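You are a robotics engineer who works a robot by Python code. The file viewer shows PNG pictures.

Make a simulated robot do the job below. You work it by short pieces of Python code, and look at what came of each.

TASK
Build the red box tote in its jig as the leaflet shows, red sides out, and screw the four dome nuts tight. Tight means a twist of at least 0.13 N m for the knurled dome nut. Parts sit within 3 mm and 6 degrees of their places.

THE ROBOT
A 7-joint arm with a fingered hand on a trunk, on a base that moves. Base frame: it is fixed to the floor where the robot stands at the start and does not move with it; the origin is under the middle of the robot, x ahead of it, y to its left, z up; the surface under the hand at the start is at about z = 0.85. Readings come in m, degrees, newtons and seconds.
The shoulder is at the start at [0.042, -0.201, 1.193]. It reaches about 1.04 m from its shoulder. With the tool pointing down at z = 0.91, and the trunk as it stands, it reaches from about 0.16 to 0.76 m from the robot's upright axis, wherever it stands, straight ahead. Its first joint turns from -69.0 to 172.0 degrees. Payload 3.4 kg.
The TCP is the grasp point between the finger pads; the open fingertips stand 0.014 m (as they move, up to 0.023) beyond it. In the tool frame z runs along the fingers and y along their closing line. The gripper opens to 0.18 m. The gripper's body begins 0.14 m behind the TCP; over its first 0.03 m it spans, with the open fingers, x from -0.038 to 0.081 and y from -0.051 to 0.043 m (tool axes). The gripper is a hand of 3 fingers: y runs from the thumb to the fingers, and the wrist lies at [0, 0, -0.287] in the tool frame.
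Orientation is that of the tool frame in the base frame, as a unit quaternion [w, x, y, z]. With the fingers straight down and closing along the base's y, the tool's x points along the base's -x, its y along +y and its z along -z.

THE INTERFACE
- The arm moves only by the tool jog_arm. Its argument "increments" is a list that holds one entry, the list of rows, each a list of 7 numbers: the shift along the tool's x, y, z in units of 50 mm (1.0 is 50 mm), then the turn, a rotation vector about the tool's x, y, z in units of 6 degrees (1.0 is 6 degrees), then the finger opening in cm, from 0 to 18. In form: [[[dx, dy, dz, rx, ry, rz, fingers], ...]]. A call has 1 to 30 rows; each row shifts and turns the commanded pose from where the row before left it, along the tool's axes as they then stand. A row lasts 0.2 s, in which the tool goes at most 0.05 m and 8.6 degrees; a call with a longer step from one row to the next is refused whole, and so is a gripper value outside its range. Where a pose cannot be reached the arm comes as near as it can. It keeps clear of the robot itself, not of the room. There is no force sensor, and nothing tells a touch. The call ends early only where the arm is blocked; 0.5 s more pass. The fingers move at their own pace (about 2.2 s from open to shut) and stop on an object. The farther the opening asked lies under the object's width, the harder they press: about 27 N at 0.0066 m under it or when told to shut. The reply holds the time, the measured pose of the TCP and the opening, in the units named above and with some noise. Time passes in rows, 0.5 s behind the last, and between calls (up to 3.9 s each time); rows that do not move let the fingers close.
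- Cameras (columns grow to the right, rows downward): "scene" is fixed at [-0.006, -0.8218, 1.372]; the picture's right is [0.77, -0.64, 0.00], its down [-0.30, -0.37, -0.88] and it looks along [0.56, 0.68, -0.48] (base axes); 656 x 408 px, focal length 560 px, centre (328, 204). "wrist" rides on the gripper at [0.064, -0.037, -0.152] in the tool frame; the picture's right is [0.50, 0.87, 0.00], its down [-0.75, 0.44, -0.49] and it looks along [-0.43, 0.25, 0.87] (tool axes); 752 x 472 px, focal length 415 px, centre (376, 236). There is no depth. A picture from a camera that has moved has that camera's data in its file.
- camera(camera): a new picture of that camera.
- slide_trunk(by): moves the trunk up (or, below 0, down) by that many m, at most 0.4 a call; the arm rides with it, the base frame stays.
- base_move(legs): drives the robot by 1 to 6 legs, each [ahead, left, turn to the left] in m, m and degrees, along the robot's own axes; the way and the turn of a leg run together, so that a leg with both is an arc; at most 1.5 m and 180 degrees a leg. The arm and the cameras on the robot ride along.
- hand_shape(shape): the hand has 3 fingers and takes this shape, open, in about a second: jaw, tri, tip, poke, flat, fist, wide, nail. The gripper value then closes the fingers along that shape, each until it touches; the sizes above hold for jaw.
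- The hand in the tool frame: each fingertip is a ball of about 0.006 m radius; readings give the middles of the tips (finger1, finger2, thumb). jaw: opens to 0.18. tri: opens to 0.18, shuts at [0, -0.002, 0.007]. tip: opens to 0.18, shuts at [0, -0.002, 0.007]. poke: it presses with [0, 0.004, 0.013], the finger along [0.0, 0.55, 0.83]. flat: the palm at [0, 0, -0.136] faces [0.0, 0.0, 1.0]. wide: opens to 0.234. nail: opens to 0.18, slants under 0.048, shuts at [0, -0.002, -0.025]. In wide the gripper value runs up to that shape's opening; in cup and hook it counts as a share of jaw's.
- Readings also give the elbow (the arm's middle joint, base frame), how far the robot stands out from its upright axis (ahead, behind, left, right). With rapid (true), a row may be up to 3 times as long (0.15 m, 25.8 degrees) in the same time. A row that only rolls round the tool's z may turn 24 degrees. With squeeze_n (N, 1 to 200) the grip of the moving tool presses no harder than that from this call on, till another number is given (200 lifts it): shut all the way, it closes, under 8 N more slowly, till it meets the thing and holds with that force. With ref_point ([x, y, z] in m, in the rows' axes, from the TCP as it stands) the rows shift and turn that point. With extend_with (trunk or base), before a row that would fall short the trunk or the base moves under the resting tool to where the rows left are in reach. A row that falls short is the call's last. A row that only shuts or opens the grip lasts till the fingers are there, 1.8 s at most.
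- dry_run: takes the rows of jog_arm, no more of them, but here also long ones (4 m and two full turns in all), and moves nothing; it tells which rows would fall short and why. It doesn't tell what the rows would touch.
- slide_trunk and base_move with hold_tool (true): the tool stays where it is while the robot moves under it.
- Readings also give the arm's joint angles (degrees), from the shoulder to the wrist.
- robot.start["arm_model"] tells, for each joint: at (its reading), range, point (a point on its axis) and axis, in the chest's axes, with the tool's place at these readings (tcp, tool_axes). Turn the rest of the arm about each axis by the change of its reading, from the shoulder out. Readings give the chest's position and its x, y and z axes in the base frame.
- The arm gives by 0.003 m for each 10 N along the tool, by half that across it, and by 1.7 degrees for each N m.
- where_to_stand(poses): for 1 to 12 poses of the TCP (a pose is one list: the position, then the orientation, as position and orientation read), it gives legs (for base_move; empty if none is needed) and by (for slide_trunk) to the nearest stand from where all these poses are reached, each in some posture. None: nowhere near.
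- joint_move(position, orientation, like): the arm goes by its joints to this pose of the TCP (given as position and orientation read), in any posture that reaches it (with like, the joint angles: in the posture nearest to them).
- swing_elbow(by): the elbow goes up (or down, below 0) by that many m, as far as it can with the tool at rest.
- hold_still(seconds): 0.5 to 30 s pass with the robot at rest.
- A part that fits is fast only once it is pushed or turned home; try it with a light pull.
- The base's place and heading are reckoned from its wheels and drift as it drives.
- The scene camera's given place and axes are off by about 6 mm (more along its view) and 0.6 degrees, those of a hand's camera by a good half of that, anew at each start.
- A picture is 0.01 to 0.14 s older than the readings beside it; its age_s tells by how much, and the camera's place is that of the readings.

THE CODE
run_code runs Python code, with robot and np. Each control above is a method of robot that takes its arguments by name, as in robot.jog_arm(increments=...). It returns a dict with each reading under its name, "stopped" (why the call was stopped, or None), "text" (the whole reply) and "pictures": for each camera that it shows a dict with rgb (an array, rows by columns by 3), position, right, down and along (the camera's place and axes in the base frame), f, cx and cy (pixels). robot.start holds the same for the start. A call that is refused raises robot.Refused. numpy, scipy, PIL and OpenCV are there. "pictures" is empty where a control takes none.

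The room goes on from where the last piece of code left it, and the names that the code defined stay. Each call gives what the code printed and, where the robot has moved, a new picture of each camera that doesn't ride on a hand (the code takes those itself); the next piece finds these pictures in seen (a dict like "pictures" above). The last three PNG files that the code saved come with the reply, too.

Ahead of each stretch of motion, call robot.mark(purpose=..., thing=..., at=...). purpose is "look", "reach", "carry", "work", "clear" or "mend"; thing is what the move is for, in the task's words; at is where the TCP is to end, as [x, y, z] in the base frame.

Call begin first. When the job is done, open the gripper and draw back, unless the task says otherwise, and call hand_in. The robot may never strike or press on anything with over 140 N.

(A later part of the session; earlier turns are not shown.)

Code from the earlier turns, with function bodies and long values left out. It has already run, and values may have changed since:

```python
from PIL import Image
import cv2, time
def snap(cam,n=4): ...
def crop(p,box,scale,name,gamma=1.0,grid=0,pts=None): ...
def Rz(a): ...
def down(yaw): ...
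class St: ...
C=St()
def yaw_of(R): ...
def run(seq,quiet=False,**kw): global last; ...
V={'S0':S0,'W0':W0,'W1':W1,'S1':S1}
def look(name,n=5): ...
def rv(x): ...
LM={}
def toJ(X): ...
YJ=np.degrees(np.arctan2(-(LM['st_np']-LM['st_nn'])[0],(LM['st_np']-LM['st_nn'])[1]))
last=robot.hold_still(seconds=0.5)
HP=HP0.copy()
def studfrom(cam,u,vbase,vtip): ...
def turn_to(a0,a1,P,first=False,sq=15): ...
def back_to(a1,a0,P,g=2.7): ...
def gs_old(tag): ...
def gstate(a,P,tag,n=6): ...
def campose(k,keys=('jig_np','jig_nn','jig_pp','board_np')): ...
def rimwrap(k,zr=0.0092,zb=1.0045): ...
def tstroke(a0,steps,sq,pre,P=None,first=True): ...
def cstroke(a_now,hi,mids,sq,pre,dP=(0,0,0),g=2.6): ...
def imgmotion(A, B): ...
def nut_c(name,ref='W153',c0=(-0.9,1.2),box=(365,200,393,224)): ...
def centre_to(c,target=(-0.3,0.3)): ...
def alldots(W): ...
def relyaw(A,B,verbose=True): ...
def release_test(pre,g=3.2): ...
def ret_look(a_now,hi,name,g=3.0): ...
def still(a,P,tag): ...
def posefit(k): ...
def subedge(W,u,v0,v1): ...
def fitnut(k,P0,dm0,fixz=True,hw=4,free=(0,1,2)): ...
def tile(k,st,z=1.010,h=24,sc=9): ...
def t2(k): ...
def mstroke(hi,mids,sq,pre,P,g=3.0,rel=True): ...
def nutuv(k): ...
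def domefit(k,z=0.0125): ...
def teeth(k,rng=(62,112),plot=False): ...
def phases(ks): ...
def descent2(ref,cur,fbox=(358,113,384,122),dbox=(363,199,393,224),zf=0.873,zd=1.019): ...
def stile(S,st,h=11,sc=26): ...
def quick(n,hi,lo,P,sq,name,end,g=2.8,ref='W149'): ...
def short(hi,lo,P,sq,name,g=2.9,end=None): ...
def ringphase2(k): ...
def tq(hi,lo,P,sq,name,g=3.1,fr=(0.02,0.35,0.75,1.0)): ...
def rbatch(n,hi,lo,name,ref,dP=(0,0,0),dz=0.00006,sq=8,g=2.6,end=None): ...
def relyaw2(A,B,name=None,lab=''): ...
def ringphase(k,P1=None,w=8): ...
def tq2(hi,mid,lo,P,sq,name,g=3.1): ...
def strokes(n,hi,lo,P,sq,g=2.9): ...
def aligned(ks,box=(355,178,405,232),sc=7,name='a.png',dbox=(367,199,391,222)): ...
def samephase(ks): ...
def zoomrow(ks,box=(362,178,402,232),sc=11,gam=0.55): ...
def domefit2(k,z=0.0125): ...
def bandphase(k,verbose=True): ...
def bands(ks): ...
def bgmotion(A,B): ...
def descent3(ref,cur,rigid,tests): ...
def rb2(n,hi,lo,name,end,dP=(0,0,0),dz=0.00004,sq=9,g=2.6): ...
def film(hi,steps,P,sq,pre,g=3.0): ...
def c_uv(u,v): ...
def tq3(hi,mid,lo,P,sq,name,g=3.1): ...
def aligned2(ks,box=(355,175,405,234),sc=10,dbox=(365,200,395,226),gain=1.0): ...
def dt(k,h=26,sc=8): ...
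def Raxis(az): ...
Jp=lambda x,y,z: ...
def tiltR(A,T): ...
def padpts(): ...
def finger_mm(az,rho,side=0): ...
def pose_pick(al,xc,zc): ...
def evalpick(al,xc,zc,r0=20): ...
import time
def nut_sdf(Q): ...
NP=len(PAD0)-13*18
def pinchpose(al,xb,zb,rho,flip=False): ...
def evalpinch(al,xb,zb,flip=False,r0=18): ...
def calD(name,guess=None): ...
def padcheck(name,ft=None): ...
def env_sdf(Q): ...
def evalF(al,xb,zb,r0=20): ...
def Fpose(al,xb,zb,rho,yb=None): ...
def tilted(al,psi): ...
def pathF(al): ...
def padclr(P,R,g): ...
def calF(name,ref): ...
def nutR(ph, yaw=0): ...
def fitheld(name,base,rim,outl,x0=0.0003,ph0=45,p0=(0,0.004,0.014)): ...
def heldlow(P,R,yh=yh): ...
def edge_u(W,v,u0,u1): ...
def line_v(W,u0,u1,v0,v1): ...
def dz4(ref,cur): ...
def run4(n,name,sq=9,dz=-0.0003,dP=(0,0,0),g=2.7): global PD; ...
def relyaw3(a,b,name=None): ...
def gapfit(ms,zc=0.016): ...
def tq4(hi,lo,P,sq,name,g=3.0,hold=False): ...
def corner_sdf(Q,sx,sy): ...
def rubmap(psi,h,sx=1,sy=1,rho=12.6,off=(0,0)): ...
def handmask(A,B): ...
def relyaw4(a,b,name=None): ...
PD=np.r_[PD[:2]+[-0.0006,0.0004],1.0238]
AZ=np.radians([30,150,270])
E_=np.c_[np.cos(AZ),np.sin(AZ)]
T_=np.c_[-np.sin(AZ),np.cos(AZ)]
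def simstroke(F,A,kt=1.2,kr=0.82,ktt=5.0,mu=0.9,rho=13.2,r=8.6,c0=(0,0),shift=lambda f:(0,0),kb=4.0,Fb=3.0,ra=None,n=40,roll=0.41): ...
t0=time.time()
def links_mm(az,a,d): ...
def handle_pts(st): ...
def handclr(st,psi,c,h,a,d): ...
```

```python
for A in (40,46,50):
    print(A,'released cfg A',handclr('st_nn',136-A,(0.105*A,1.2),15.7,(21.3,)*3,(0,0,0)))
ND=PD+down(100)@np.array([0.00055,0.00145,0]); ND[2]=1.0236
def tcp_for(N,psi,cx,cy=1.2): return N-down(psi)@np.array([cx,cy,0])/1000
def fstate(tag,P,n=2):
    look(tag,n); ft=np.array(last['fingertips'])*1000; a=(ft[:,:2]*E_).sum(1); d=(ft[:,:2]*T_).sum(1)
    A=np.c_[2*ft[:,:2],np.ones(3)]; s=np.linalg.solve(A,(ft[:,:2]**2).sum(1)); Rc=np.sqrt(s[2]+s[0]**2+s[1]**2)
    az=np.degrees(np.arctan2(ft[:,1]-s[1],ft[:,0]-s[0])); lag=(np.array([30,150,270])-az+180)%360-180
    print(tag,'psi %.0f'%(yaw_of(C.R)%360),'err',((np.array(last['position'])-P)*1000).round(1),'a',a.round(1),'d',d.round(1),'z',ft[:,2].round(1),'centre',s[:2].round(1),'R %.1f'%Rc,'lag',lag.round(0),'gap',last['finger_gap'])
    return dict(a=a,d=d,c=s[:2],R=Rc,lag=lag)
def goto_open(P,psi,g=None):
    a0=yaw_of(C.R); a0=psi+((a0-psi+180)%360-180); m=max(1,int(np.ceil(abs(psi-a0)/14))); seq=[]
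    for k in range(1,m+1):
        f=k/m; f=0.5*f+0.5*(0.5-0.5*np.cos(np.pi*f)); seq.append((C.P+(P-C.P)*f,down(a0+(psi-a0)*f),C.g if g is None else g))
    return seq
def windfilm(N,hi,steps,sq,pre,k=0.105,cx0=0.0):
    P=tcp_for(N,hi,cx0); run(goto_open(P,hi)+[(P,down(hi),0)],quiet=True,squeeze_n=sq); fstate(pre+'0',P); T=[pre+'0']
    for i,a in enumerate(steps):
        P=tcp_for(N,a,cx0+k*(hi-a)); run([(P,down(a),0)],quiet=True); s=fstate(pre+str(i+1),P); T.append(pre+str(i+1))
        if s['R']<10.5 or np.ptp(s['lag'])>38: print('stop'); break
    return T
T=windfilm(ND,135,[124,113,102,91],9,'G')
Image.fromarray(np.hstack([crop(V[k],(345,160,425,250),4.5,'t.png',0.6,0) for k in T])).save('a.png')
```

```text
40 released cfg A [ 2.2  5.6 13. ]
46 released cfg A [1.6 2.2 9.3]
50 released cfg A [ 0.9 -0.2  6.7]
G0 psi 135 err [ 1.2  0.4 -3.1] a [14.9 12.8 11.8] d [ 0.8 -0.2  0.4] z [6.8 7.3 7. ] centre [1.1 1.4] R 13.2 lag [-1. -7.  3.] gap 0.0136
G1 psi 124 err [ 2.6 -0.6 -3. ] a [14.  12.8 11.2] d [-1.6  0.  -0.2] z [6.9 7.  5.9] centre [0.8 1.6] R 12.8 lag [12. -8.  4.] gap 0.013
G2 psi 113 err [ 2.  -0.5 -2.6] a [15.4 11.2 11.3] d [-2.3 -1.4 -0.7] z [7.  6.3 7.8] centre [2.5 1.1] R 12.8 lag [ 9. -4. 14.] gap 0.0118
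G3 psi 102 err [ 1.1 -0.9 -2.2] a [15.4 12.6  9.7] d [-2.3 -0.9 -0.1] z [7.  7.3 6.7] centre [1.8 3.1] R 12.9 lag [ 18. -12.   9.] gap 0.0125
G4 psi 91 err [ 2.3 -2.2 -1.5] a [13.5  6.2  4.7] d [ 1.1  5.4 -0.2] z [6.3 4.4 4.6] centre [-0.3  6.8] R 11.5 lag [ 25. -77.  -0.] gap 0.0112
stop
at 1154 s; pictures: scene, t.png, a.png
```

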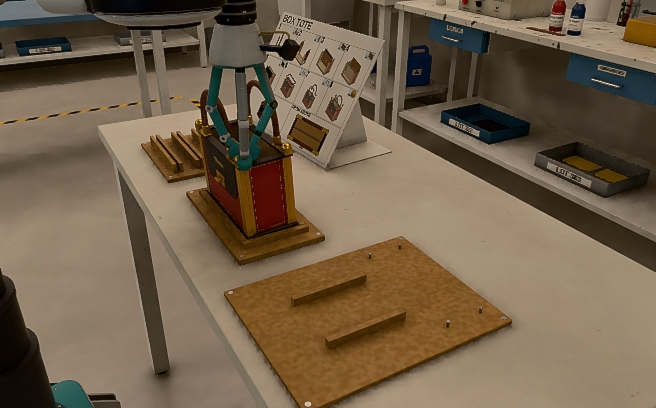

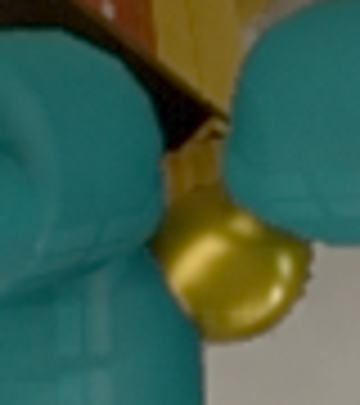

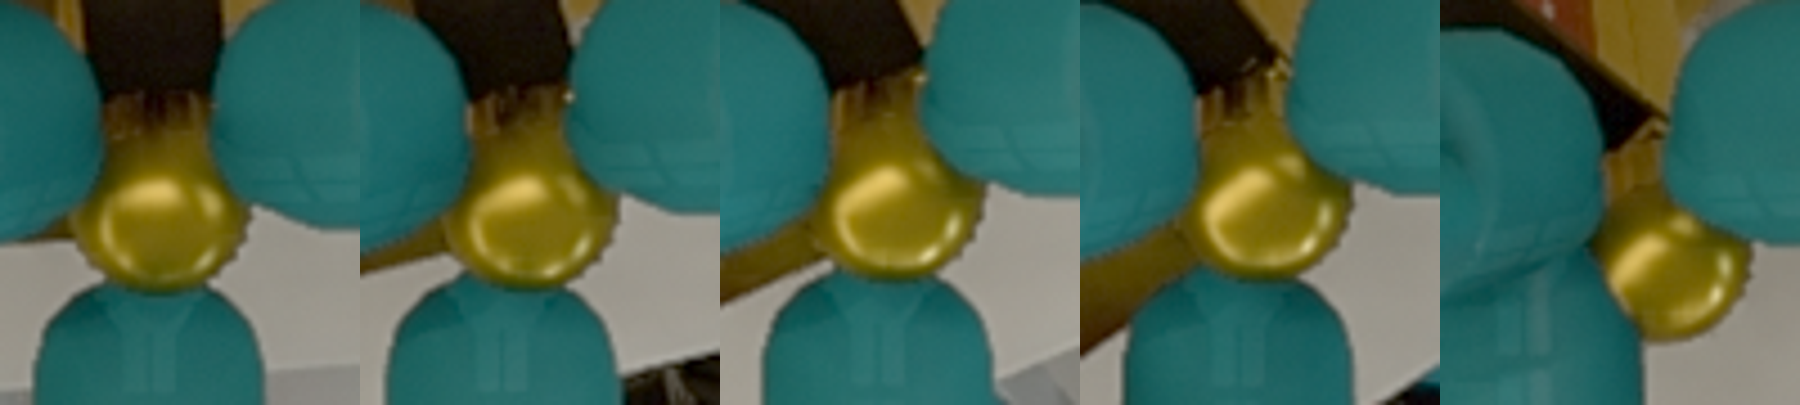

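```python
P=tcp_for(ND,95,0.5)
robot.mark(purpose='mend',thing='let the box settle after a finger slid round the nut',at=[float(x) for x in P])
run([(C.P+(P-C.P)*0.6,down(92),2.9),(P,down(96),2.9),(tcp_for(ND,100,0.5),down(100),2.9)],quiet=True)
look('G5',1); look('G5',5); bandphase('G5')
Image.fromarray(np.hstack([crop(V[k],(330,100,450,250),6,'t.png',0.6,10) for k in ('E4r','G5')])).save('a.png')
ims=[crop(V[k],(355,172,408,232),8,'t.png',0.5) for k in ['E4r']+T[:4]+['G5']]
Image.fromarray(np.vstack([np.hstack(ims[:3]),np.hstack(ims[3:])])).save('b.png')
for k in T[:4]: bandphase(k)
```

```text
G5 psi 100.0 world 13.6 tool 8.6 amp 0.107 span 110 c [ 1.94 -0.35] dr 0.26 n 26
G0 psi 135.0 world 8.0 tool 8.0 amp 0.039 span 56 c [1.76 0.37] dr 0.50 n 31
G1 psi 124.0 world 8.7 tool 12.7 amp 0.086 span 50 c [3.14 1.85] dr -1.58 n 29
code280:19: RuntimeWarning: invalid value encountered in divide
  wg=np.clip(g-0.6*g[i],0,None)*(np.abs(s_-s_[i])<1.5); pts.append(q+nn*(wg@s_)/wg.sum()); ns.append(nn)
Traceback (most recent call last):
  File "code403", line 8, in <module>
    for k in T[:4]: bandphase(k)
                    ~~~~~~~~~^^^
  File "code307", line 21, in bandphase
    P,dr,n,tc=domefit2(k); rgb=V[k]['rgb']; a=yaw_of(V[k]['cmd'][1])%360
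              ~~~~~~~~^^^
  File "code307", line 3, in domefit2
    W=V[k]; tc=tcam(W); R0=np.diag([1,-1,-1.]); rgb=W['rgb']; P=domefit(k)[0].copy()
                                                                ~~~~~~~^^^
  File "code280", line 21, in domefit
    s=least_squares(lambda y: silres(tc,np.r_[y,z],R0,DM,ob)/0.3,P[:2],x_scale=0.001,loss='soft_l1',max_nfev=8); P[:2]=s.x
ValueError: Residuals are not finite in the initial point.
at 1156 s; pictures: scene, a.png, t.png, b.png
```

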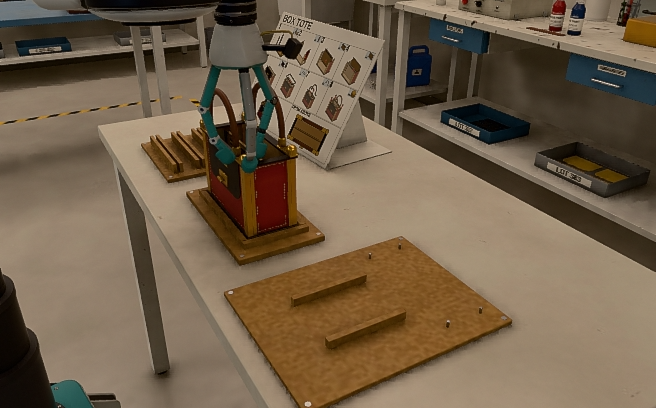

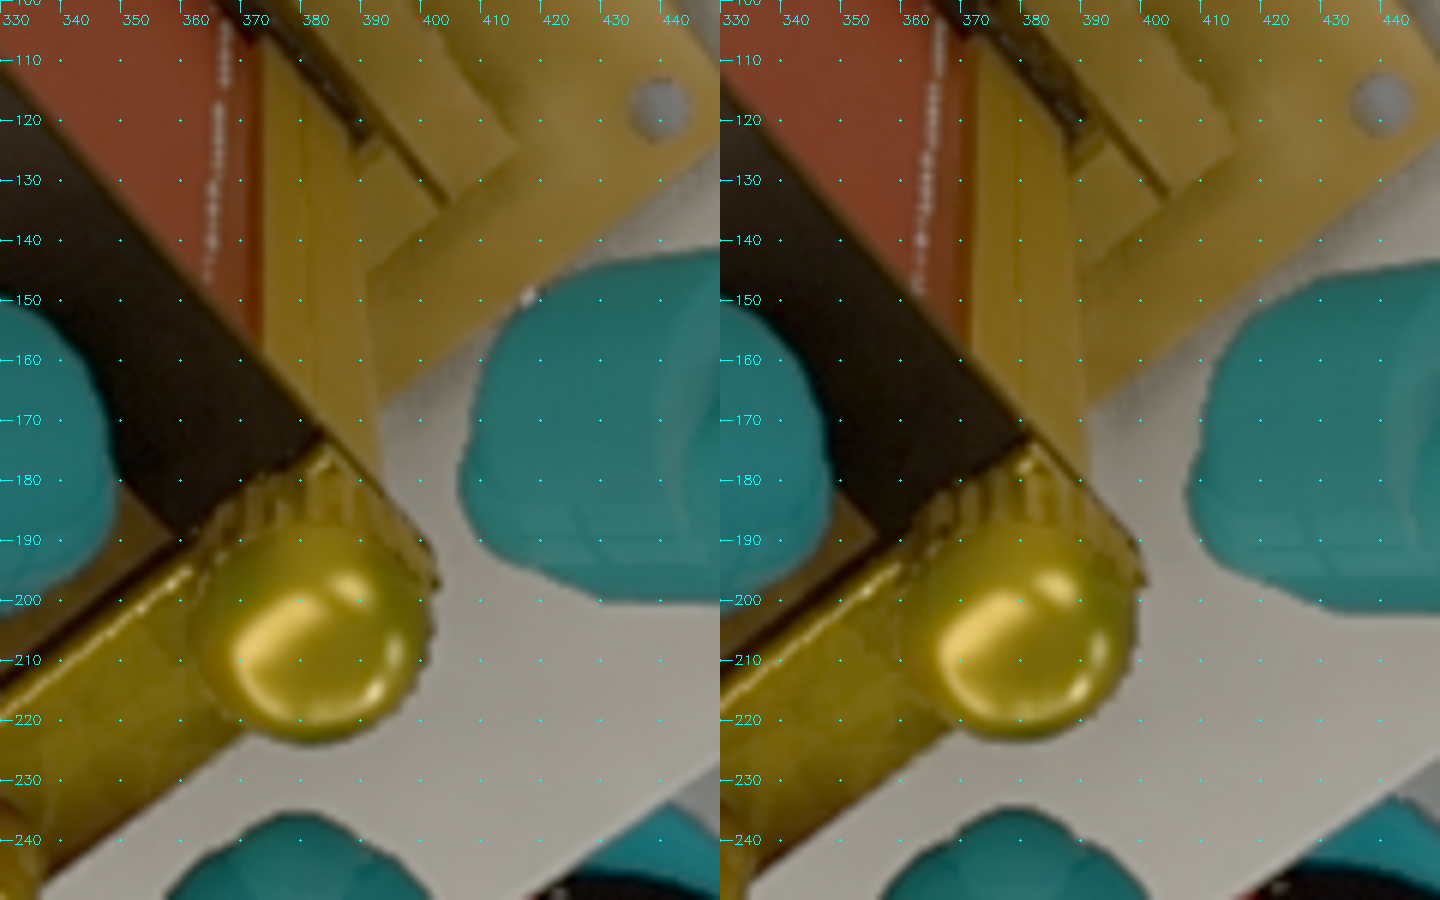

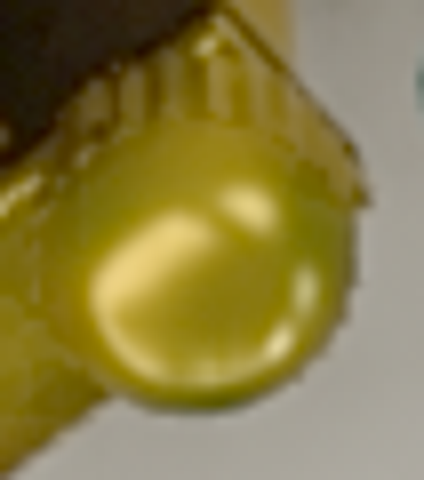

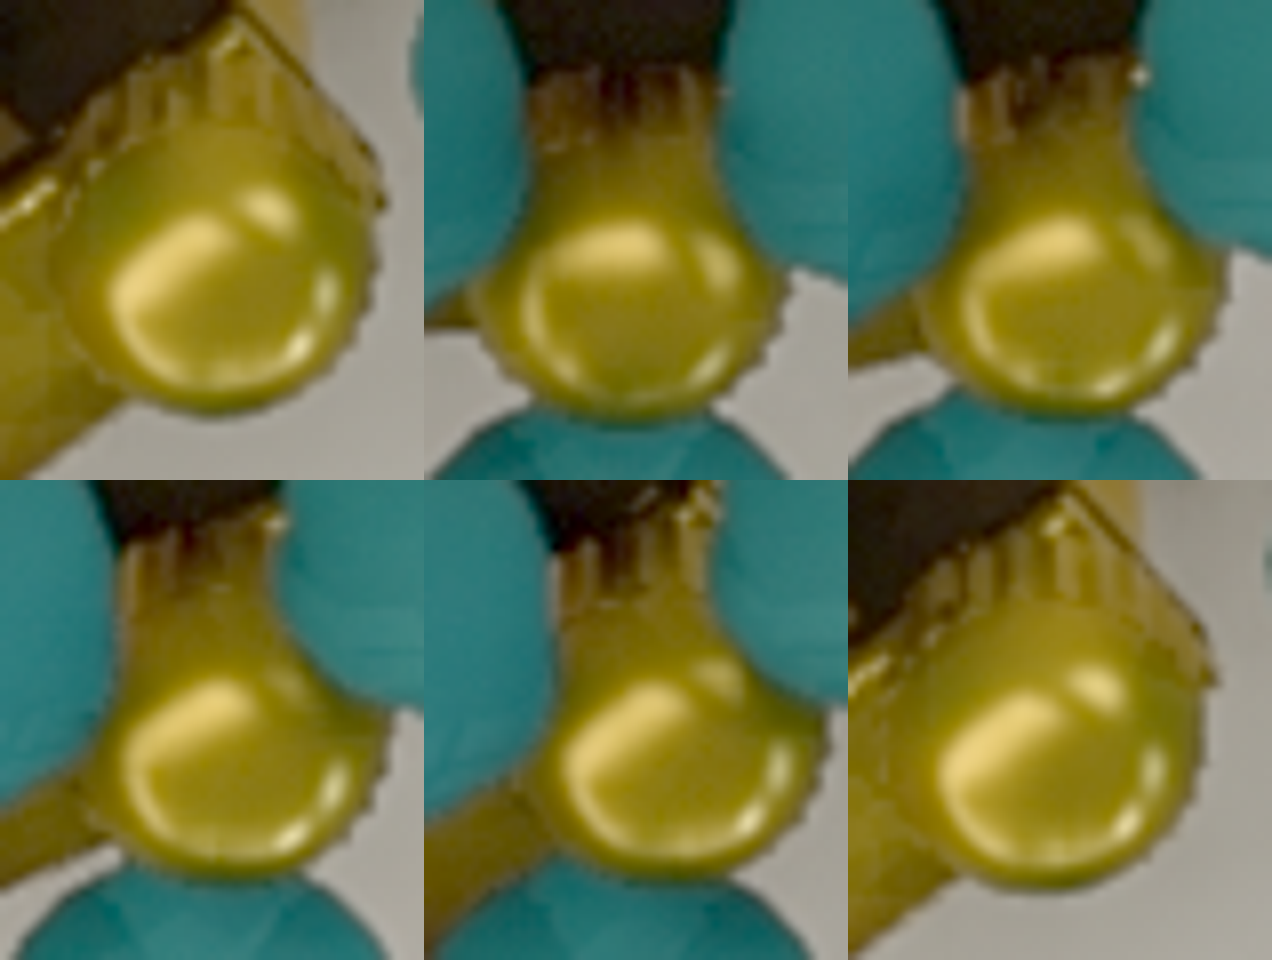

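```python
def ed(k):
    g=V[k]['rgb'].mean(2); return np.clip(g/110,0,1)**0.7
for nm,(a,b) in (('a.png',('E0g','E3g')),('b.png',('G3','G4'))):
    im=np.stack([ed(b),ed(a),ed(a)],-1); Image.fromarray((cv2.resize(im,None,fx=2,fy=2,interpolation=cv2.INTER_CUBIC).clip(0,1)*255).astype(np.uint8)).save(nm)
S=snap('scene',8); crop(S,(170,30,320,180),7,'c.png',0.75)
```

```text
at 1156 s; pictures: a.png, b.png, c.png
```

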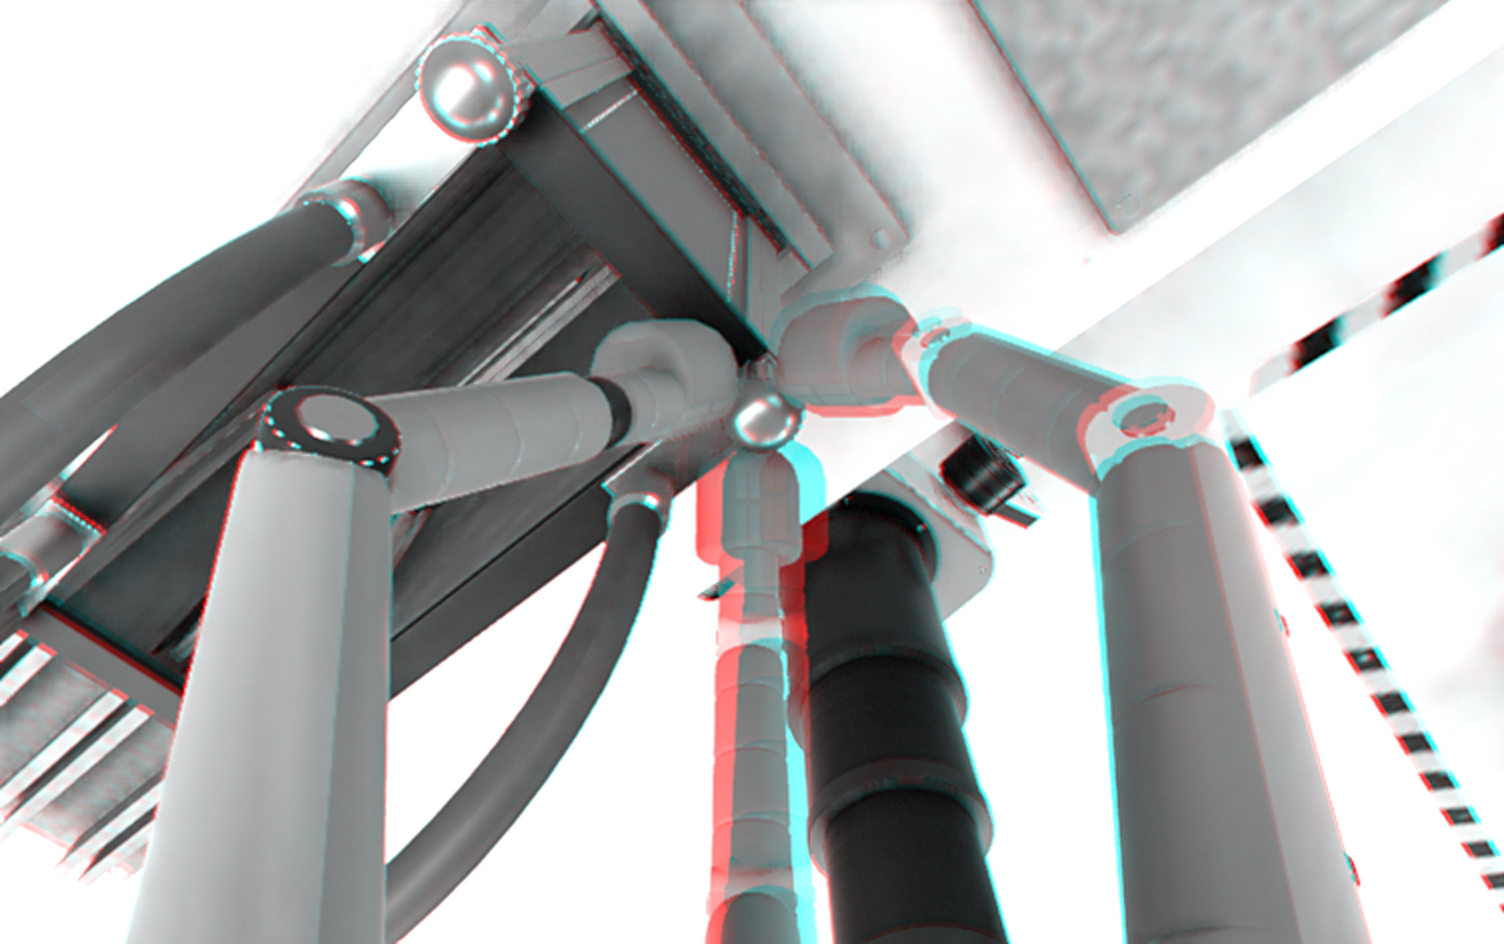

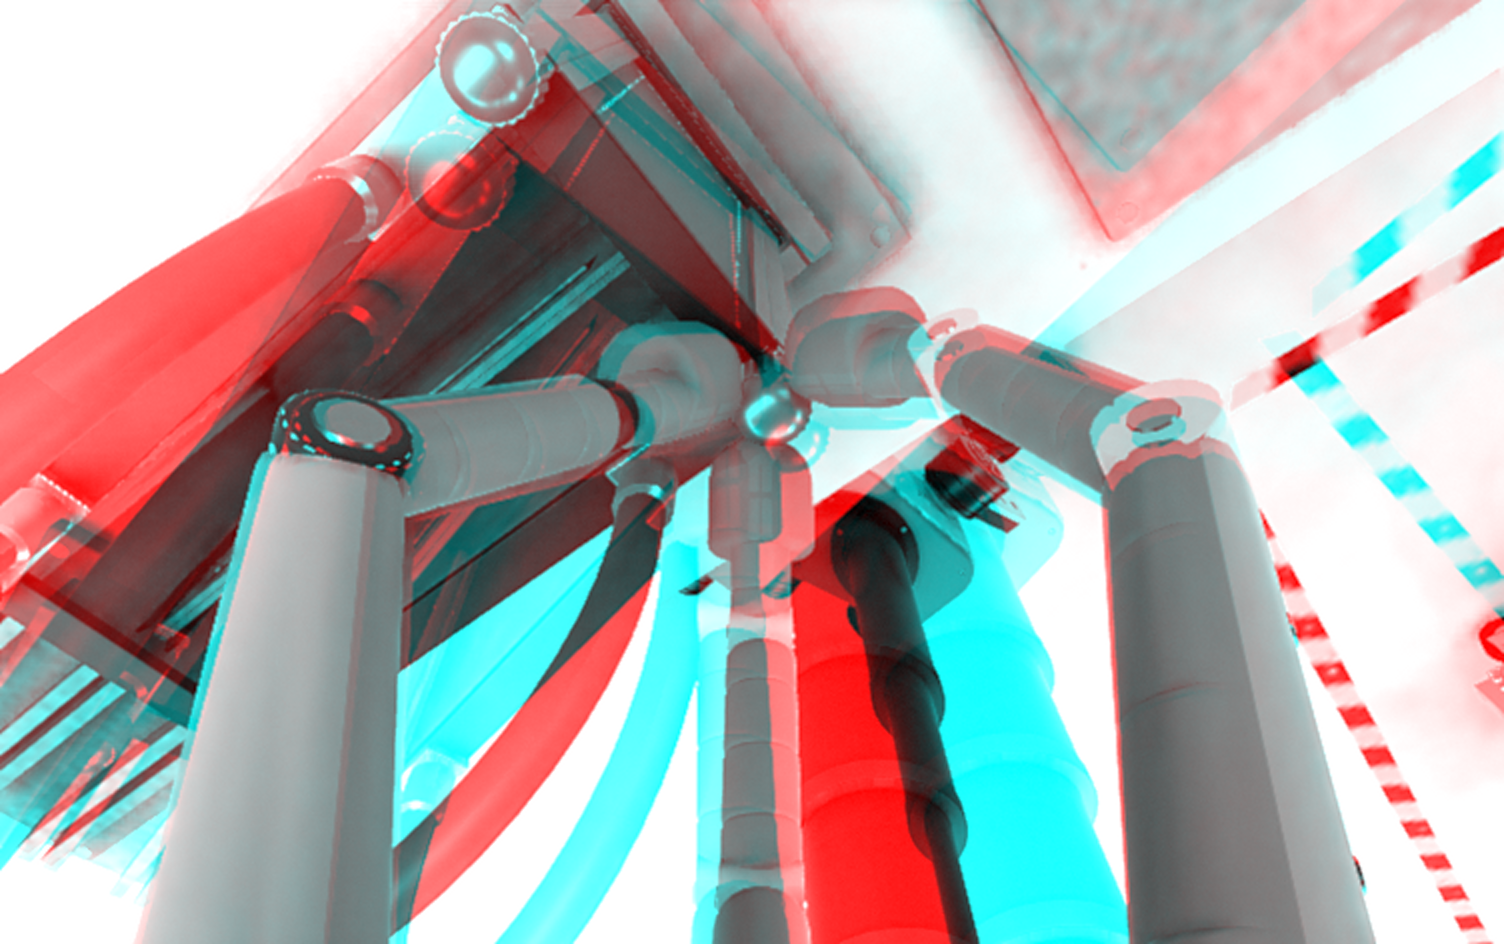

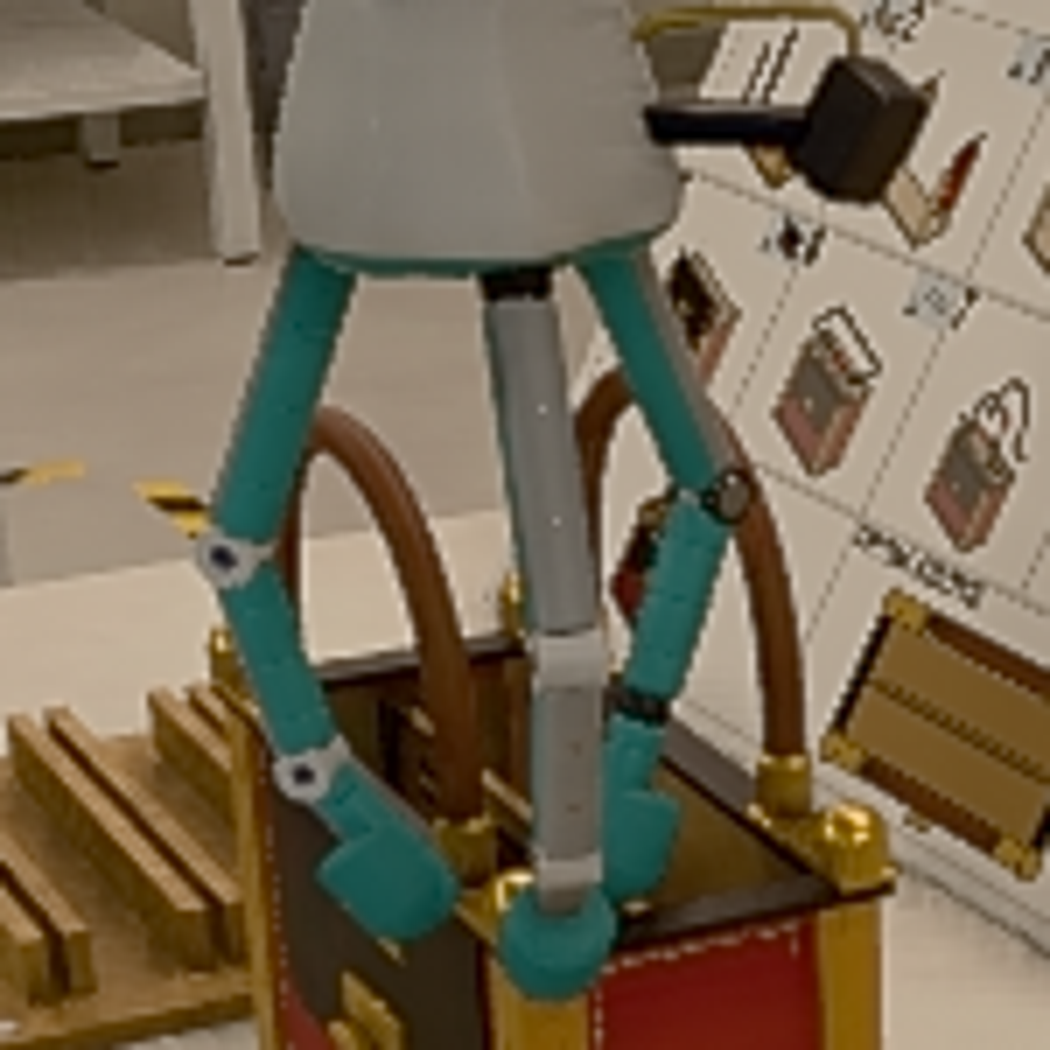

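```python
for kr in (0.0,0.82):
  for mu in (0.5,0.7,1.0):
    for F in (16,21,27):
        o=simstroke(F,30,mu=mu,kr=kr,ktt=20,kb=6.0,Fb=21,n=10); print('kr',kr,'mu',mu,'F',F,'tq@12,18,24,30',(o[[4,6,8,10],1]*1000).round(0),'d',o[8,2:4],'u',o[8,5:7],'fric',o[8,7:10],'ext',o[8,10:12])
def support(st,azJ,Nd,W=6):
    S=toJ(LM[st])[:2]*1000; d=np.array([np.cos(np.radians(azJ)),np.sin(np.radians(azJ))]); lim=[]
    for i,half in ((0,48),(1,104)):
        if abs(d[i])>1e-3: lim.append((Nd*(half-np.sign(d[i])*S[i])+W*half)/150/abs(d[i]))
    return min(lim)
for st,psis in (('st_nn',(252,240,228,216,204)),('st_pp',(72,60,48,36,24)),('st_pn',(350,338,326,314,256,244)),('st_np',(170,158,146,134,76,64))):
    for psi in psis:
        th=(psi+270-YJ)%360; print(st,psi,'thumb J %.0f'%th,'support %.0f N'%support(st,th-90,30),'clr h13 closed',handclr(st,psi,(0,1),13,(13,13.5,11),(0,0,0)),'open',handclr(st,psi,(0,1),13,(19.8,)*3,(0,0,0)))
```

```text
kr 0.0 mu 0.5 F 16 tq@12,18,24,30 [76. 85. 81. 76.] d [-3.74 -3.74] u [1.01 0.  ] fric [0.03 0.03 0.5 ] ext [6.03 0.  ]
kr 0.0 mu 0.5 F 21 tq@12,18,24,30 [ 60.  88. 100.  88.] d [-4.23 -4.23] u [2. 0.] fric [-0.01 -0.01  0.5 ] ext [11.98  0.  ]
kr 0.0 mu 0.5 F 27 tq@12,18,24,30 [41. 59. 75. 88.] d [-4.37 -4.37] u [2.28 0.  ] fric [-0.06 -0.06  0.38] ext [13.72  0.  ]
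kr 0.0 mu 0.7 F 16 tq@12,18,24,30 [ 76. 111. 137. 129.] d [-4.29 -4.29] u [2.12 0.  ] fric [0.06 0.06 0.7 ] ext [12.77  0.  ]
kr 0.0 mu 0.7 F 21 tq@12,18,24,30 [ 60.  88. 113. 135.] d [-4.37 -4.37] u [2.28 0.  ] fric [-0.   -0.    0.53] ext [13.7  0. ]
kr 0.0 mu 0.7 F 27 tq@12,18,24,30 [41. 59. 75. 88.] d [-4.37 -4.37] u [2.28 0.  ] fric [-0.06 -0.06  0.38] ext [13.7  0. ]
kr 0.0 mu 1.0 F 16 tq@12,18,24,30 [ 76. 111. 144. 174.] d [-4.37 -4.37] u [2.28 0.  ] fric [0.07 0.07 0.72] ext [13.7  0. ]
kr 0.0 mu 1.0 F 21 tq@12,18,24,30 [ 60.  88. 113. 135.] d [-4.37 -4.37] u [2.28 0.  ] fric [-0.   -0.    0.53] ext [13.7  0. ]
kr 0.0 mu 1.0 F 27 tq@12,18,24,30 [41. 59. 75. 88.] d [-4.37 -4.37] u [2.28 0.  ] fric [-0.06 -0.06  0.38] ext [13.7  0. ]
kr 0.82 mu 0.5 F 16 tq@12,18,24,30 [84. 82. 80. 76.] d [-3.61 -3.67] u [0.82 0.03] fric [0.01 0.03 0.5 ] ext [4.88 0.18]
kr 0.82 mu 0.5 F 21 tq@12,18,24,30 [ 68. 100.  93.  84.] d [-3.97 -4.  ] u [1.51 0.02] fric [-0.03 -0.01  0.5 ] ext [9.03 0.11]
kr 0.82 mu 0.5 F 27 tq@12,18,24,30 [ 49.  71.  91. 107.] d [-4.32 -4.32] u [2.18 0.  ] fric [-0.07 -0.05  0.44] ext [13.09 -0.  ]
kr 0.82 mu 0.7 F 16 tq@12,18,24,30 [ 84. 123. 127. 123.] d [-4.02 -4.05] u [1.61 0.02] fric [0.03 0.07 0.7 ] ext [9.62 0.1 ]
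kr 0.82 mu 0.7 F 21 tq@12,18,24,30 [ 68. 100. 129. 154.] d [-4.32 -4.32] u [2.18 0.  ] fric [-0.02  0.01  0.6 ] ext [13.1 -0. ]
kr 0.82 mu 0.7 F 27 tq@12,18,24,30 [ 49.  71.  91. 107.] d [-4.32 -4.32] u [2.18 0.  ] fric [-0.07 -0.05  0.44] ext [13.12  0.  ]
kr 0.82 mu 1.0 F 16 tq@12,18,24,30 [ 84. 124. 160. 193.] d [-4.32 -4.32] u [2.18 0.  ] fric [0.04 0.1  0.8 ] ext [13.12  0.  ]
kr 0.82 mu 1.0 F 21 tq@12,18,24,30 [ 68. 100. 129. 154.] d [-4.32 -4.32] u [2.18 0.  ] fric [-0.02  0.01  0.6 ] ext [13.12  0.  ]
kr 0.82 mu 1.0 F 27 tq@12,18,24,30 [ 49.  71.  91. 107.] d [-4.32 -4.32] u [2.18 0.  ] fric [-0.07 -0.05  0.44] ext [13.12  0.  ]
st_nn 252 thumb J 172 support 45 N clr h13 closed [-1.1  3.9  8.9] open [0.7 3.4 9. ]
st_nn 240 thumb J 160 support 47 N clr h13 closed [ 0.7  9.  14.5] open [ 3.8  9.  15.5]
st_nn 228 thumb J 148 support 37 N clr h13 closed [-0.2 12.9 18.7] open [ 1.1 13.8 21.1]
st_nn 216 thumb J 136 support 28 N clr h13 closed [-1.7  8.2 13.7] open [-1.1  8.2 14.7]
st_nn 204 thumb J 124 support 24 N clr h13 closed [-1.7  2.7  7.8] open [-1.7  2.3  7.9]
st_pp 72 thumb J 352 support 44 N clr h13 closed [-1.1  3.9  8.9] open [0.7 3.4 9. ]
st_pp 60 thumb J 340 support 47 N clr h13 closed [ 0.7  9.  14.5] open [ 3.8  9.  15.5]
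st_pp 48 thumb J 328 support 37 N clr h13 closed [-0.2 12.9 18.7] open [ 1.1 13.8 21.2]
st_pp 36 thumb J 316 support 28 N clr h13 closed [-1.7  8.2 13.7] open [-1.1  8.2 14.7]
st_pp 24 thumb J 304 support 24 N clr h13 closed [-1.7  2.7  7.8] open [-1.7  2.3  7.9]
st_pn 350 thumb J 270 support 20 N clr h13 closed [-0.5 14.4 20.5] open [ 0.6 15.1 22.3]
st_pn 338 thumb J 258 support 20 N clr h13 closed [ 1.1  9.9 15.4] open [ 3.4  9.9 16.2]
st_pn 326 thumb J 246 support 22 N clr h13 closed [-0.9  4.6  9.7] open [1.3 4.2 9.8]
st_pn 314 thumb J 234 support 24 N clr h13 closed [-1.2 -0.8  3.1] open [-1.2 -2.   3.1]
st_pn 256 thumb J 176 support 45 N clr h13 closed [-1.7  1.7  6.9] open [-1.7  1.4  6.9]
st_pn 244 thumb J 164 support 12 N clr h13 closed [-1.7  7.2 12.7] open [-1.1  7.3 13.4]
st_np 170 thumb J 90 support 20 N clr h13 closed [-0.5 14.4 20.5] open [ 0.6 15.1 22.3]
st_np 158 thumb J 78 support 20 N clr h13 closed [ 1.1  9.9 15.4] open [ 3.4  9.9 16.2]
st_np 146 thumb J 66 support 22 N clr h13 closed [-0.9  4.6  9.7] open [1.3 4.2 9.8]
st_np 134 thumb J 54 support 24 N clr h13 closed [-1.2 -0.8  3.1] open [-1.2 -2.   3.1]
st_np 76 thumb J 356 support 44 N clr h13 closed [-1.7  1.7  6.9] open [-1.7  1.4  6.9]
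st_np 64 thumb J 344 support 12 N clr h13 closed [-1.7  7.2 12.7] open [-1.1  7.3 13.4]
at 1156 s; pictures: none, as the robot has not moved
```

```python
print(C.P, round(yaw_of(C.R),1), C.g)
def sgn(st): return (1 if st[3]=='n' else -1),(1 if st[4]=='n' else -1)
def tiltJ(st,t):
    sx,sy=sgn(st); o=-np.array([sx,sy,0])/2**.5; return rv(np.radians(t)*np.cross([0,0,1.],o))     # wrist leans outward
def Rst(st,psi,t): return Rz(YJ)@tiltJ(st,t)@down(psi-YJ)
def handclr2(st,psi,t,c,hb,a,d):
    sx,sy=sgn(st); R=tiltJ(st,t)@down(psi-YJ); P=np.array([0,0,hb])-R@np.r_[c,7]; H=handle_pts(st); foot=H[np.argmin(np.linalg.norm(H,axis=1))]; out=[]
    for az,ai,di in zip((30,150,-90),a,d):
        F_=P+finger_mm(az,ai,di)@R.T; Q=F_[:NP]; L=P+links_mm(az,ai,di)@R.T
        dd=np.c_[np.hypot(Q[:,0]-foot[0],Q[:,1]-foot[1])-7.0,Q[:,2]-14.0]; fer=(np.linalg.norm(np.maximum(dd,0),axis=1)+np.minimum(dd.max(1),0)).min()
        tube=np.sqrt(((Q[:,None]-H[None])**2).sum(2).min())-5.3; lk=np.sqrt(((L[:,None]-H[None])**2).sum(2).min())-12.8
        out.append((min(corner_sdf(Q,sx,sy)),min(fer,tube,lk),F_[NP:,2].mean()))
    o=np.array(out); return 'bars',o[:,0].round(1),'handle',o[:,1].min().round(1),'ball h',o[:,2].round(1)
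def loaded(A,frac=0.7):
    lag=np.radians(0.59*A); c=np.array([13.2*np.sin(lag)*frac,0.8]); Pn_=c+13.2*np.c_[np.cos(AZ-lag),np.sin(AZ-lag)]; d=(Pn_*T_).sum(1); d[2]=0; return c,(Pn_*E_).sum(1),d
for t,hb in ((0,8),(6,6),(9,5.3)):
    print('tilt',t,'hb',hb,'open',handclr2('st_nn',252,t,(0,1),hb,(19.8,)*3,(0,0,0)))
    for A in (0,15,30,45,56):
        c,a,d=loaded(A); print('  ',A,*handclr2('st_nn',252-A,t,c,hb,a,d),'| released',*handclr2('st_nn',252-A,t,c,hb,(20.8,)*3,(0,0,0))[:4])
```

```text
[ 0.41 -0.12  1.02] 100.0 2.9
tilt 0 hb 8 open ('bars', array([ 2.2, 11.8, 13.9]), 'handle', np.float64(3.4), 'ball h', array([8., 8., 8.]))
   0 bars [0.6 7.8 8.3] handle 4.7 ball h [8. 8. 8.] | released bars [ 2.6 12.6 14.6] handle 3.6
   15 bars [2.5 8.6 6.6] handle 9.0 ball h [8. 8. 8.] | released bars [ 4.  14.8 12.6] handle 11.2
   30 bars [1.3 8.2 4.2] handle 12.2 ball h [8. 8. 8.] | released bars [ 0.9 15.4  9.5] handle 14.0
   45 bars [0.2 7.  1.8] handle 8.6 ball h [8. 8. 8.] | released bars [ 0.  15.2  5.7] handle 8.0
   56 bars [0.  6.1 0.5] handle 4.6 ball h [8. 8. 8.] | released bars [ 0.  15.5  2.6] handle 3.0
tilt 6 hb 6 open ('bars', array([ 2.8, 10.3, 12.3]), 'handle', np.float64(3.4), 'ball h', array([8. , 5.1, 4.7]))
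   0 bars [0.7 6.2 6.6] handle 4.7 ball h [7.4 5.5 5.2] | released bars [ 3.3 11.2 13. ] handle 3.6
   15 bars [2.9 6.7 5.1] handle 9.1 ball h [7.4 5.3 5.3] | released bars [ 4.8 13.2 11.4] handle 11.2
   30 bars [1.8 6.  2.8] handle 12.2 ball h [7.4 5.2 5.5] | released bars [ 1.4 13.4  8.5] handle 13.8
   45 bars [0.4 4.8 0.7] handle 9.1 ball h [7.4 5.1 5.7] | released bars [ 0.3 13.1  4.8] handle 8.0
   56 bars [ 0.2  3.9 -0.4] handle 5.3 ball h [7.3 5.  5.9] | released bars [-0.2 13.4  1.9] handle 3.3
tilt 9 hb 5.3 open ('bars', array([ 3.3,  9.8, 11.8]), 'handle', np.float64(3.3), 'ball h', array([8.3, 4. , 3.3]))
   0 bars [1.  5.6 6. ] handle 4.7 ball h [7.3 4.5 4.1] | released bars [ 3.8 10.6 12.4] handle 3.5
   15 bars [3.2 5.9 4.7] handle 9.1 ball h [7.4 4.3 4.3] | released bars [ 5.4 12.6 11. ] handle 11.2
   30 bars [2.1 5.2 2.4] handle 12.2 ball h [7.4 4.1 4.6] | released bars [ 2.  12.7  8.3] handle 13.7
   45 bars [0.8 3.8 0.3] handle 9.5 ball h [7.3 3.9 4.9] | released bars [ 0.7 12.4  4.6] handle 7.9
   56 bars [ 0.5  2.9 -0.7] handle 5.8 ball h [7.3 3.8 5.1] | released bars [-0.1 12.7  1.8] handle 3.4
at 1156 s; pictures: none, as the robot has not moved
```

```python
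import inspect, time
np.set_printoptions(precision=4,suppress=True)
print(C.P, ND, [LM[k] for k in ('st_nn','st_np','st_pn','st_pp')])
```

```text
[ 0.4144 -0.1216  1.0236] [ 0.4133 -0.1223  1.0236] [array([ 0.4151, -0.124 ,  1.0108]), array([0.4489, 0.0657, 1.0108]), array([ 0.4961, -0.1384,  1.0108]), array([0.5298, 0.0514, 1.0108])]
at 1156 s; pictures: none, as the robot has not moved
```

```python
look('now',4)
Image.fromarray(np.clip(V['now']['rgb'],0,255).astype(np.uint8)).save('now_w.png')
S_=snap('scene',4)
Image.fromarray(np.clip(S_['rgb'],0,255).astype(np.uint8)).resize((1312,816),Image.BICUBIC).save('now_s.png')
print({k:v for k,v in last.items() if k not in('pictures',)})
```

```text
{'stopped': None, 'text': "clock: 1155.6\nposition: [0.4155, -0.121, 1.0219]\norientation: [0.0, 0.767, -0.641, 0.0]\nfinger_gap: 0.0296\nshape: jaw\nfingertips: [[0.0195, 0.0109, 0.007], [-0.0181, 0.0115, 0.007], [0.0007, -0.021, 0.0072]]\njoint angles: [107.3, 72.7, -108.9, 117.4, -87.3, 85.3, 33.4]\nelbow: [0.1838, -0.3829, 1.342]\njoints allow a turn about the tool's z of: [140.0, -200.0]\ntrunk travel left (down, up): [-0.412, 0.131]\nrobot x, y, heading: [0.0181, 0.1758, -0.1]\nstands out: [0.494, 0.271, 0.264, 0.643]\nchest position: [0.0251, 0.17, 1.3084]\nchest axes: [[0.9999, -0.0028, -0.0127], [0.0028, 1.0, 0.0055], [0.0127, -0.0055, 0.9999]]", 'clock': 1155.6, 'position': [0.4155, -0.121, 1.0219], 'orientation': [0.0, 0.767, -0.641, 0.0], 'finger_gap': 0.0296, 'shape': 'jaw', 'fingertips': [[0.0195, 0.0109, 0.007], [-0.0181, 0.0115, 0.007], [0.0007, -0.021, 0.0072]], 'joint angles': [107.3, 72.7, -108.9, 117.4, -87.3, 85.3, 33.4], 'elbow': [0.1838, -0.3829, 1.342], "joints allow a turn about the tool's z of": [140.0, -200.0], 'trunk travel left (down, up)': [-0.412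, 0.131], 'robot x, y, heading': [0.0181, 0.1758, -0.1], 'stands out': [0.494, 0.271, 0.264, 0.643], 'chest position': [0.0251, 0.17, 1.3084], 'chest axes': [[0.9999, -0.0028, -0.0127], [0.0028, 1.0, 0.0055], [0.0127, -0.0055, 0.9999]]}
at 1156 s; pictures: now_w.png, now_s.png
```

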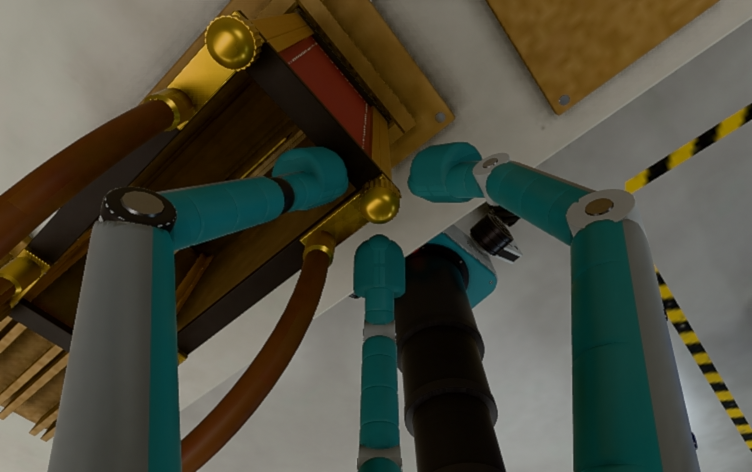

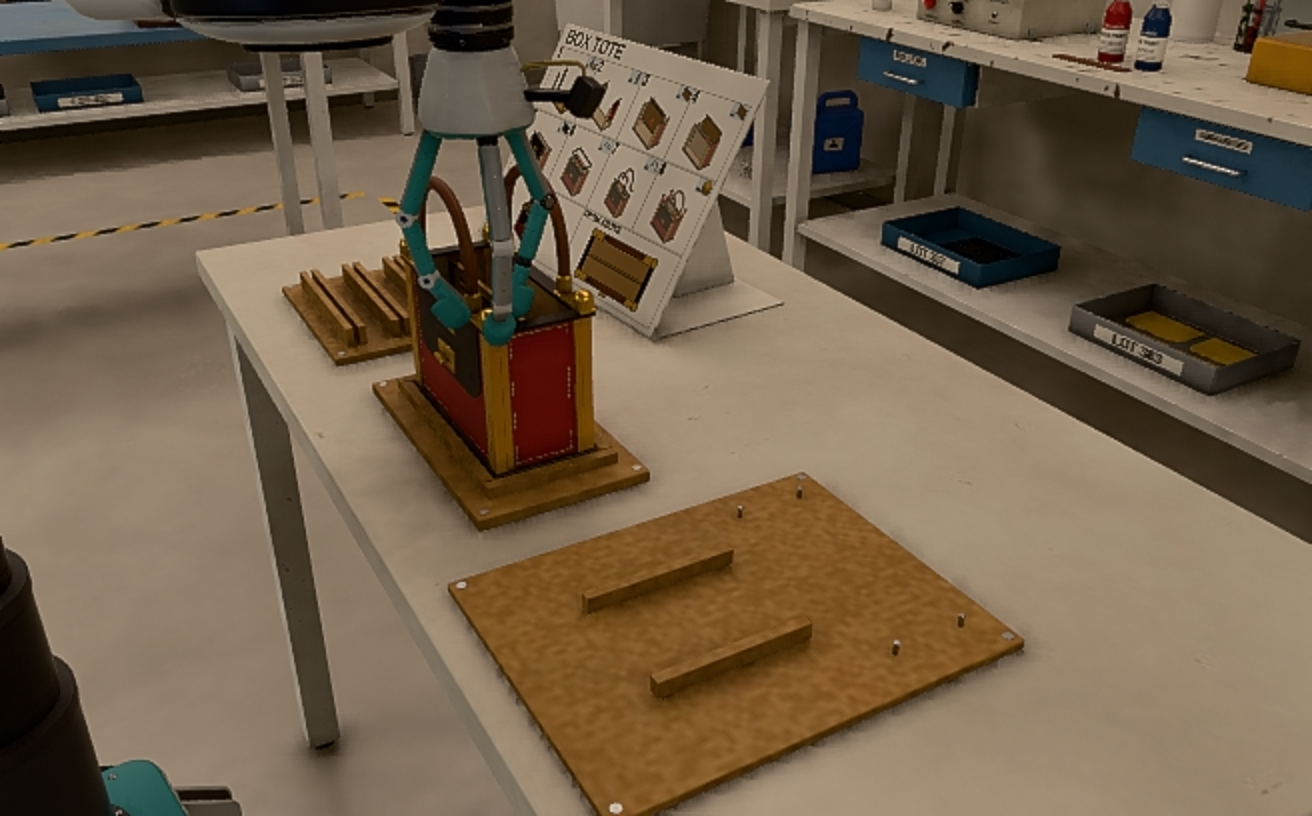

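```python
print(AZ,E_,T_)
t0=time.time()
for mu in (0.6,0.9):
    for F in (12,16,20,26):
        for k in (0.0,0.06,-0.06):
            o=simstroke(F,48,mu=mu,kb=5.0,Fb=30,n=12,shift=lambda f:(k*48*f,0))
            print('mu',mu,'F',F,'k',k,'T',o[[3,6,8,10,12],1].round(3),'fric end',o[8,7:10].round(2),'S',o[8,10:12].round(1))
    print(time.time()-t0)
```

```text
[0.5236 2.618  4.7124] [[ 0.866  0.5  ]
 [-0.866  0.5  ]
 [-0.    -1.   ]] [[-0.5    0.866]
 [-0.5   -0.866]
 [ 1.    -0.   ]]
mu 0.6 F 12 k 0.0 T [0.048 0.091 0.109 0.108 0.105] fric end [0.1  0.16 0.6 ] S [6.2 0.1]
mu 0.6 F 12 k 0.06 T [0.038 0.071 0.09  0.103 0.111] fric end [0.11 0.23 0.41] S [ 1.3 -0. ]
mu 0.6 F 12 k -0.06 T [0.058 0.081 0.075 0.068 0.061] fric end [0.05 0.03 0.6 ] S [5.  0.4]
mu 0.6 F 16 k 0.0 T [0.035 0.066 0.081 0.092 0.097] fric end [0.01 0.05 0.43] S [ 6.9 -0. ]
mu 0.6 F 16 k 0.06 T [0.025 0.046 0.056 0.062 0.062] fric end [0.02 0.09 0.25] S [ 1.3 -0. ]
mu 0.6 F 16 k -0.06 T [0.045 0.085 0.106 0.082 0.062] fric end [-0.01  0.01  0.59] S [12.4 -0. ]
mu 0.6 F 20 k 0.0 T [0.022 0.04  0.048 0.051 0.048] fric end [-0.05 -0.03  0.31] S [ 6.9 -0. ]
mu 0.6 F 20 k 0.06 T [0.012 0.021 0.023 0.021 0.013] fric end [-0.04  0.01  0.15] S [ 1.3 -0. ]
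mu 0.6 F 20 k -0.06 T [0.032 0.059 0.073 0.081 0.083] fric end [-0.07 -0.06  0.44] S [12.4 -0. ]
mu 0.6 F 26 k 0.0 T [ 0.003  0.002 -0.002 -0.011 -0.025] fric end [-0.11 -0.1   0.18] S [ 6.9 -0. ]
mu 0.6 F 26 k 0.06 T [-0.007 -0.017 -0.027 -0.041 -0.06 ] fric end [-0.1  -0.07  0.05] S [ 1.3 -0. ]
mu 0.6 F 26 k -0.06 T [0.013 0.022 0.023 0.019 0.01 ] fric end [-0.13 -0.12  0.3 ] S [12.4 -0. ]
0.3764772415161133
mu 0.9 F 12 k 0.0 T [0.048 0.091 0.115 0.134 0.146] fric end [0.1  0.17 0.61] S [ 6.9 -0. ]
mu 0.9 F 12 k 0.06 T [0.038 0.071 0.09  0.103 0.111] fric end [0.11 0.23 0.41] S [ 1.3 -0. ]
mu 0.9 F 12 k -0.06 T [0.058 0.11  0.14  0.164 0.181] fric end [0.09 0.11 0.79] S [12.4 -0. ]
mu 0.9 F 16 k 0.0 T [0.035 0.066 0.081 0.092 0.097] fric end [0.01 0.05 0.43] S [ 6.9 -0. ]
mu 0.9 F 16 k 0.06 T [0.025 0.046 0.056 0.062 0.062] fric end [0.02 0.09 0.25] S [ 1.3 -0. ]
mu 0.9 F 16 k -0.06 T [0.045 0.085 0.106 0.122 0.132] fric end [-0.01  0.01  0.59] S [12.4 -0. ]
mu 0.9 F 20 k 0.0 T [0.022 0.04  0.048 0.051 0.048] fric end [-0.05 -0.03  0.31] S [ 6.9 -0. ]
mu 0.9 F 20 k 0.06 T [0.012 0.021 0.023 0.021 0.013] fric end [-0.04  0.01  0.15] S [ 1.3 -0. ]
mu 0.9 F 20 k -0.06 T [0.032 0.059 0.073 0.081 0.083] fric end [-0.07 -0.06  0.44] S [12.4 -0. ]
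mu 0.9 F 26 k 0.0 T [ 0.003  0.002 -0.002 -0.011 -0.025] fric end [-0.11 -0.1   0.18] S [ 6.9 -0. ]
mu 0.9 F 26 k 0.06 T [-0.007 -0.017 -0.027 -0.041 -0.06 ] fric end [-0.1  -0.07  0.05] S [ 1.3 -0. ]
mu 0.9 F 26 k -0.06 T [0.013 0.022 0.023 0.019 0.01 ] fric end [-0.13 -0.12  0.3 ] S [12.4 -0. ]
0.48960161209106445
at 1156 s; pictures: none, as the robot has not moved
```

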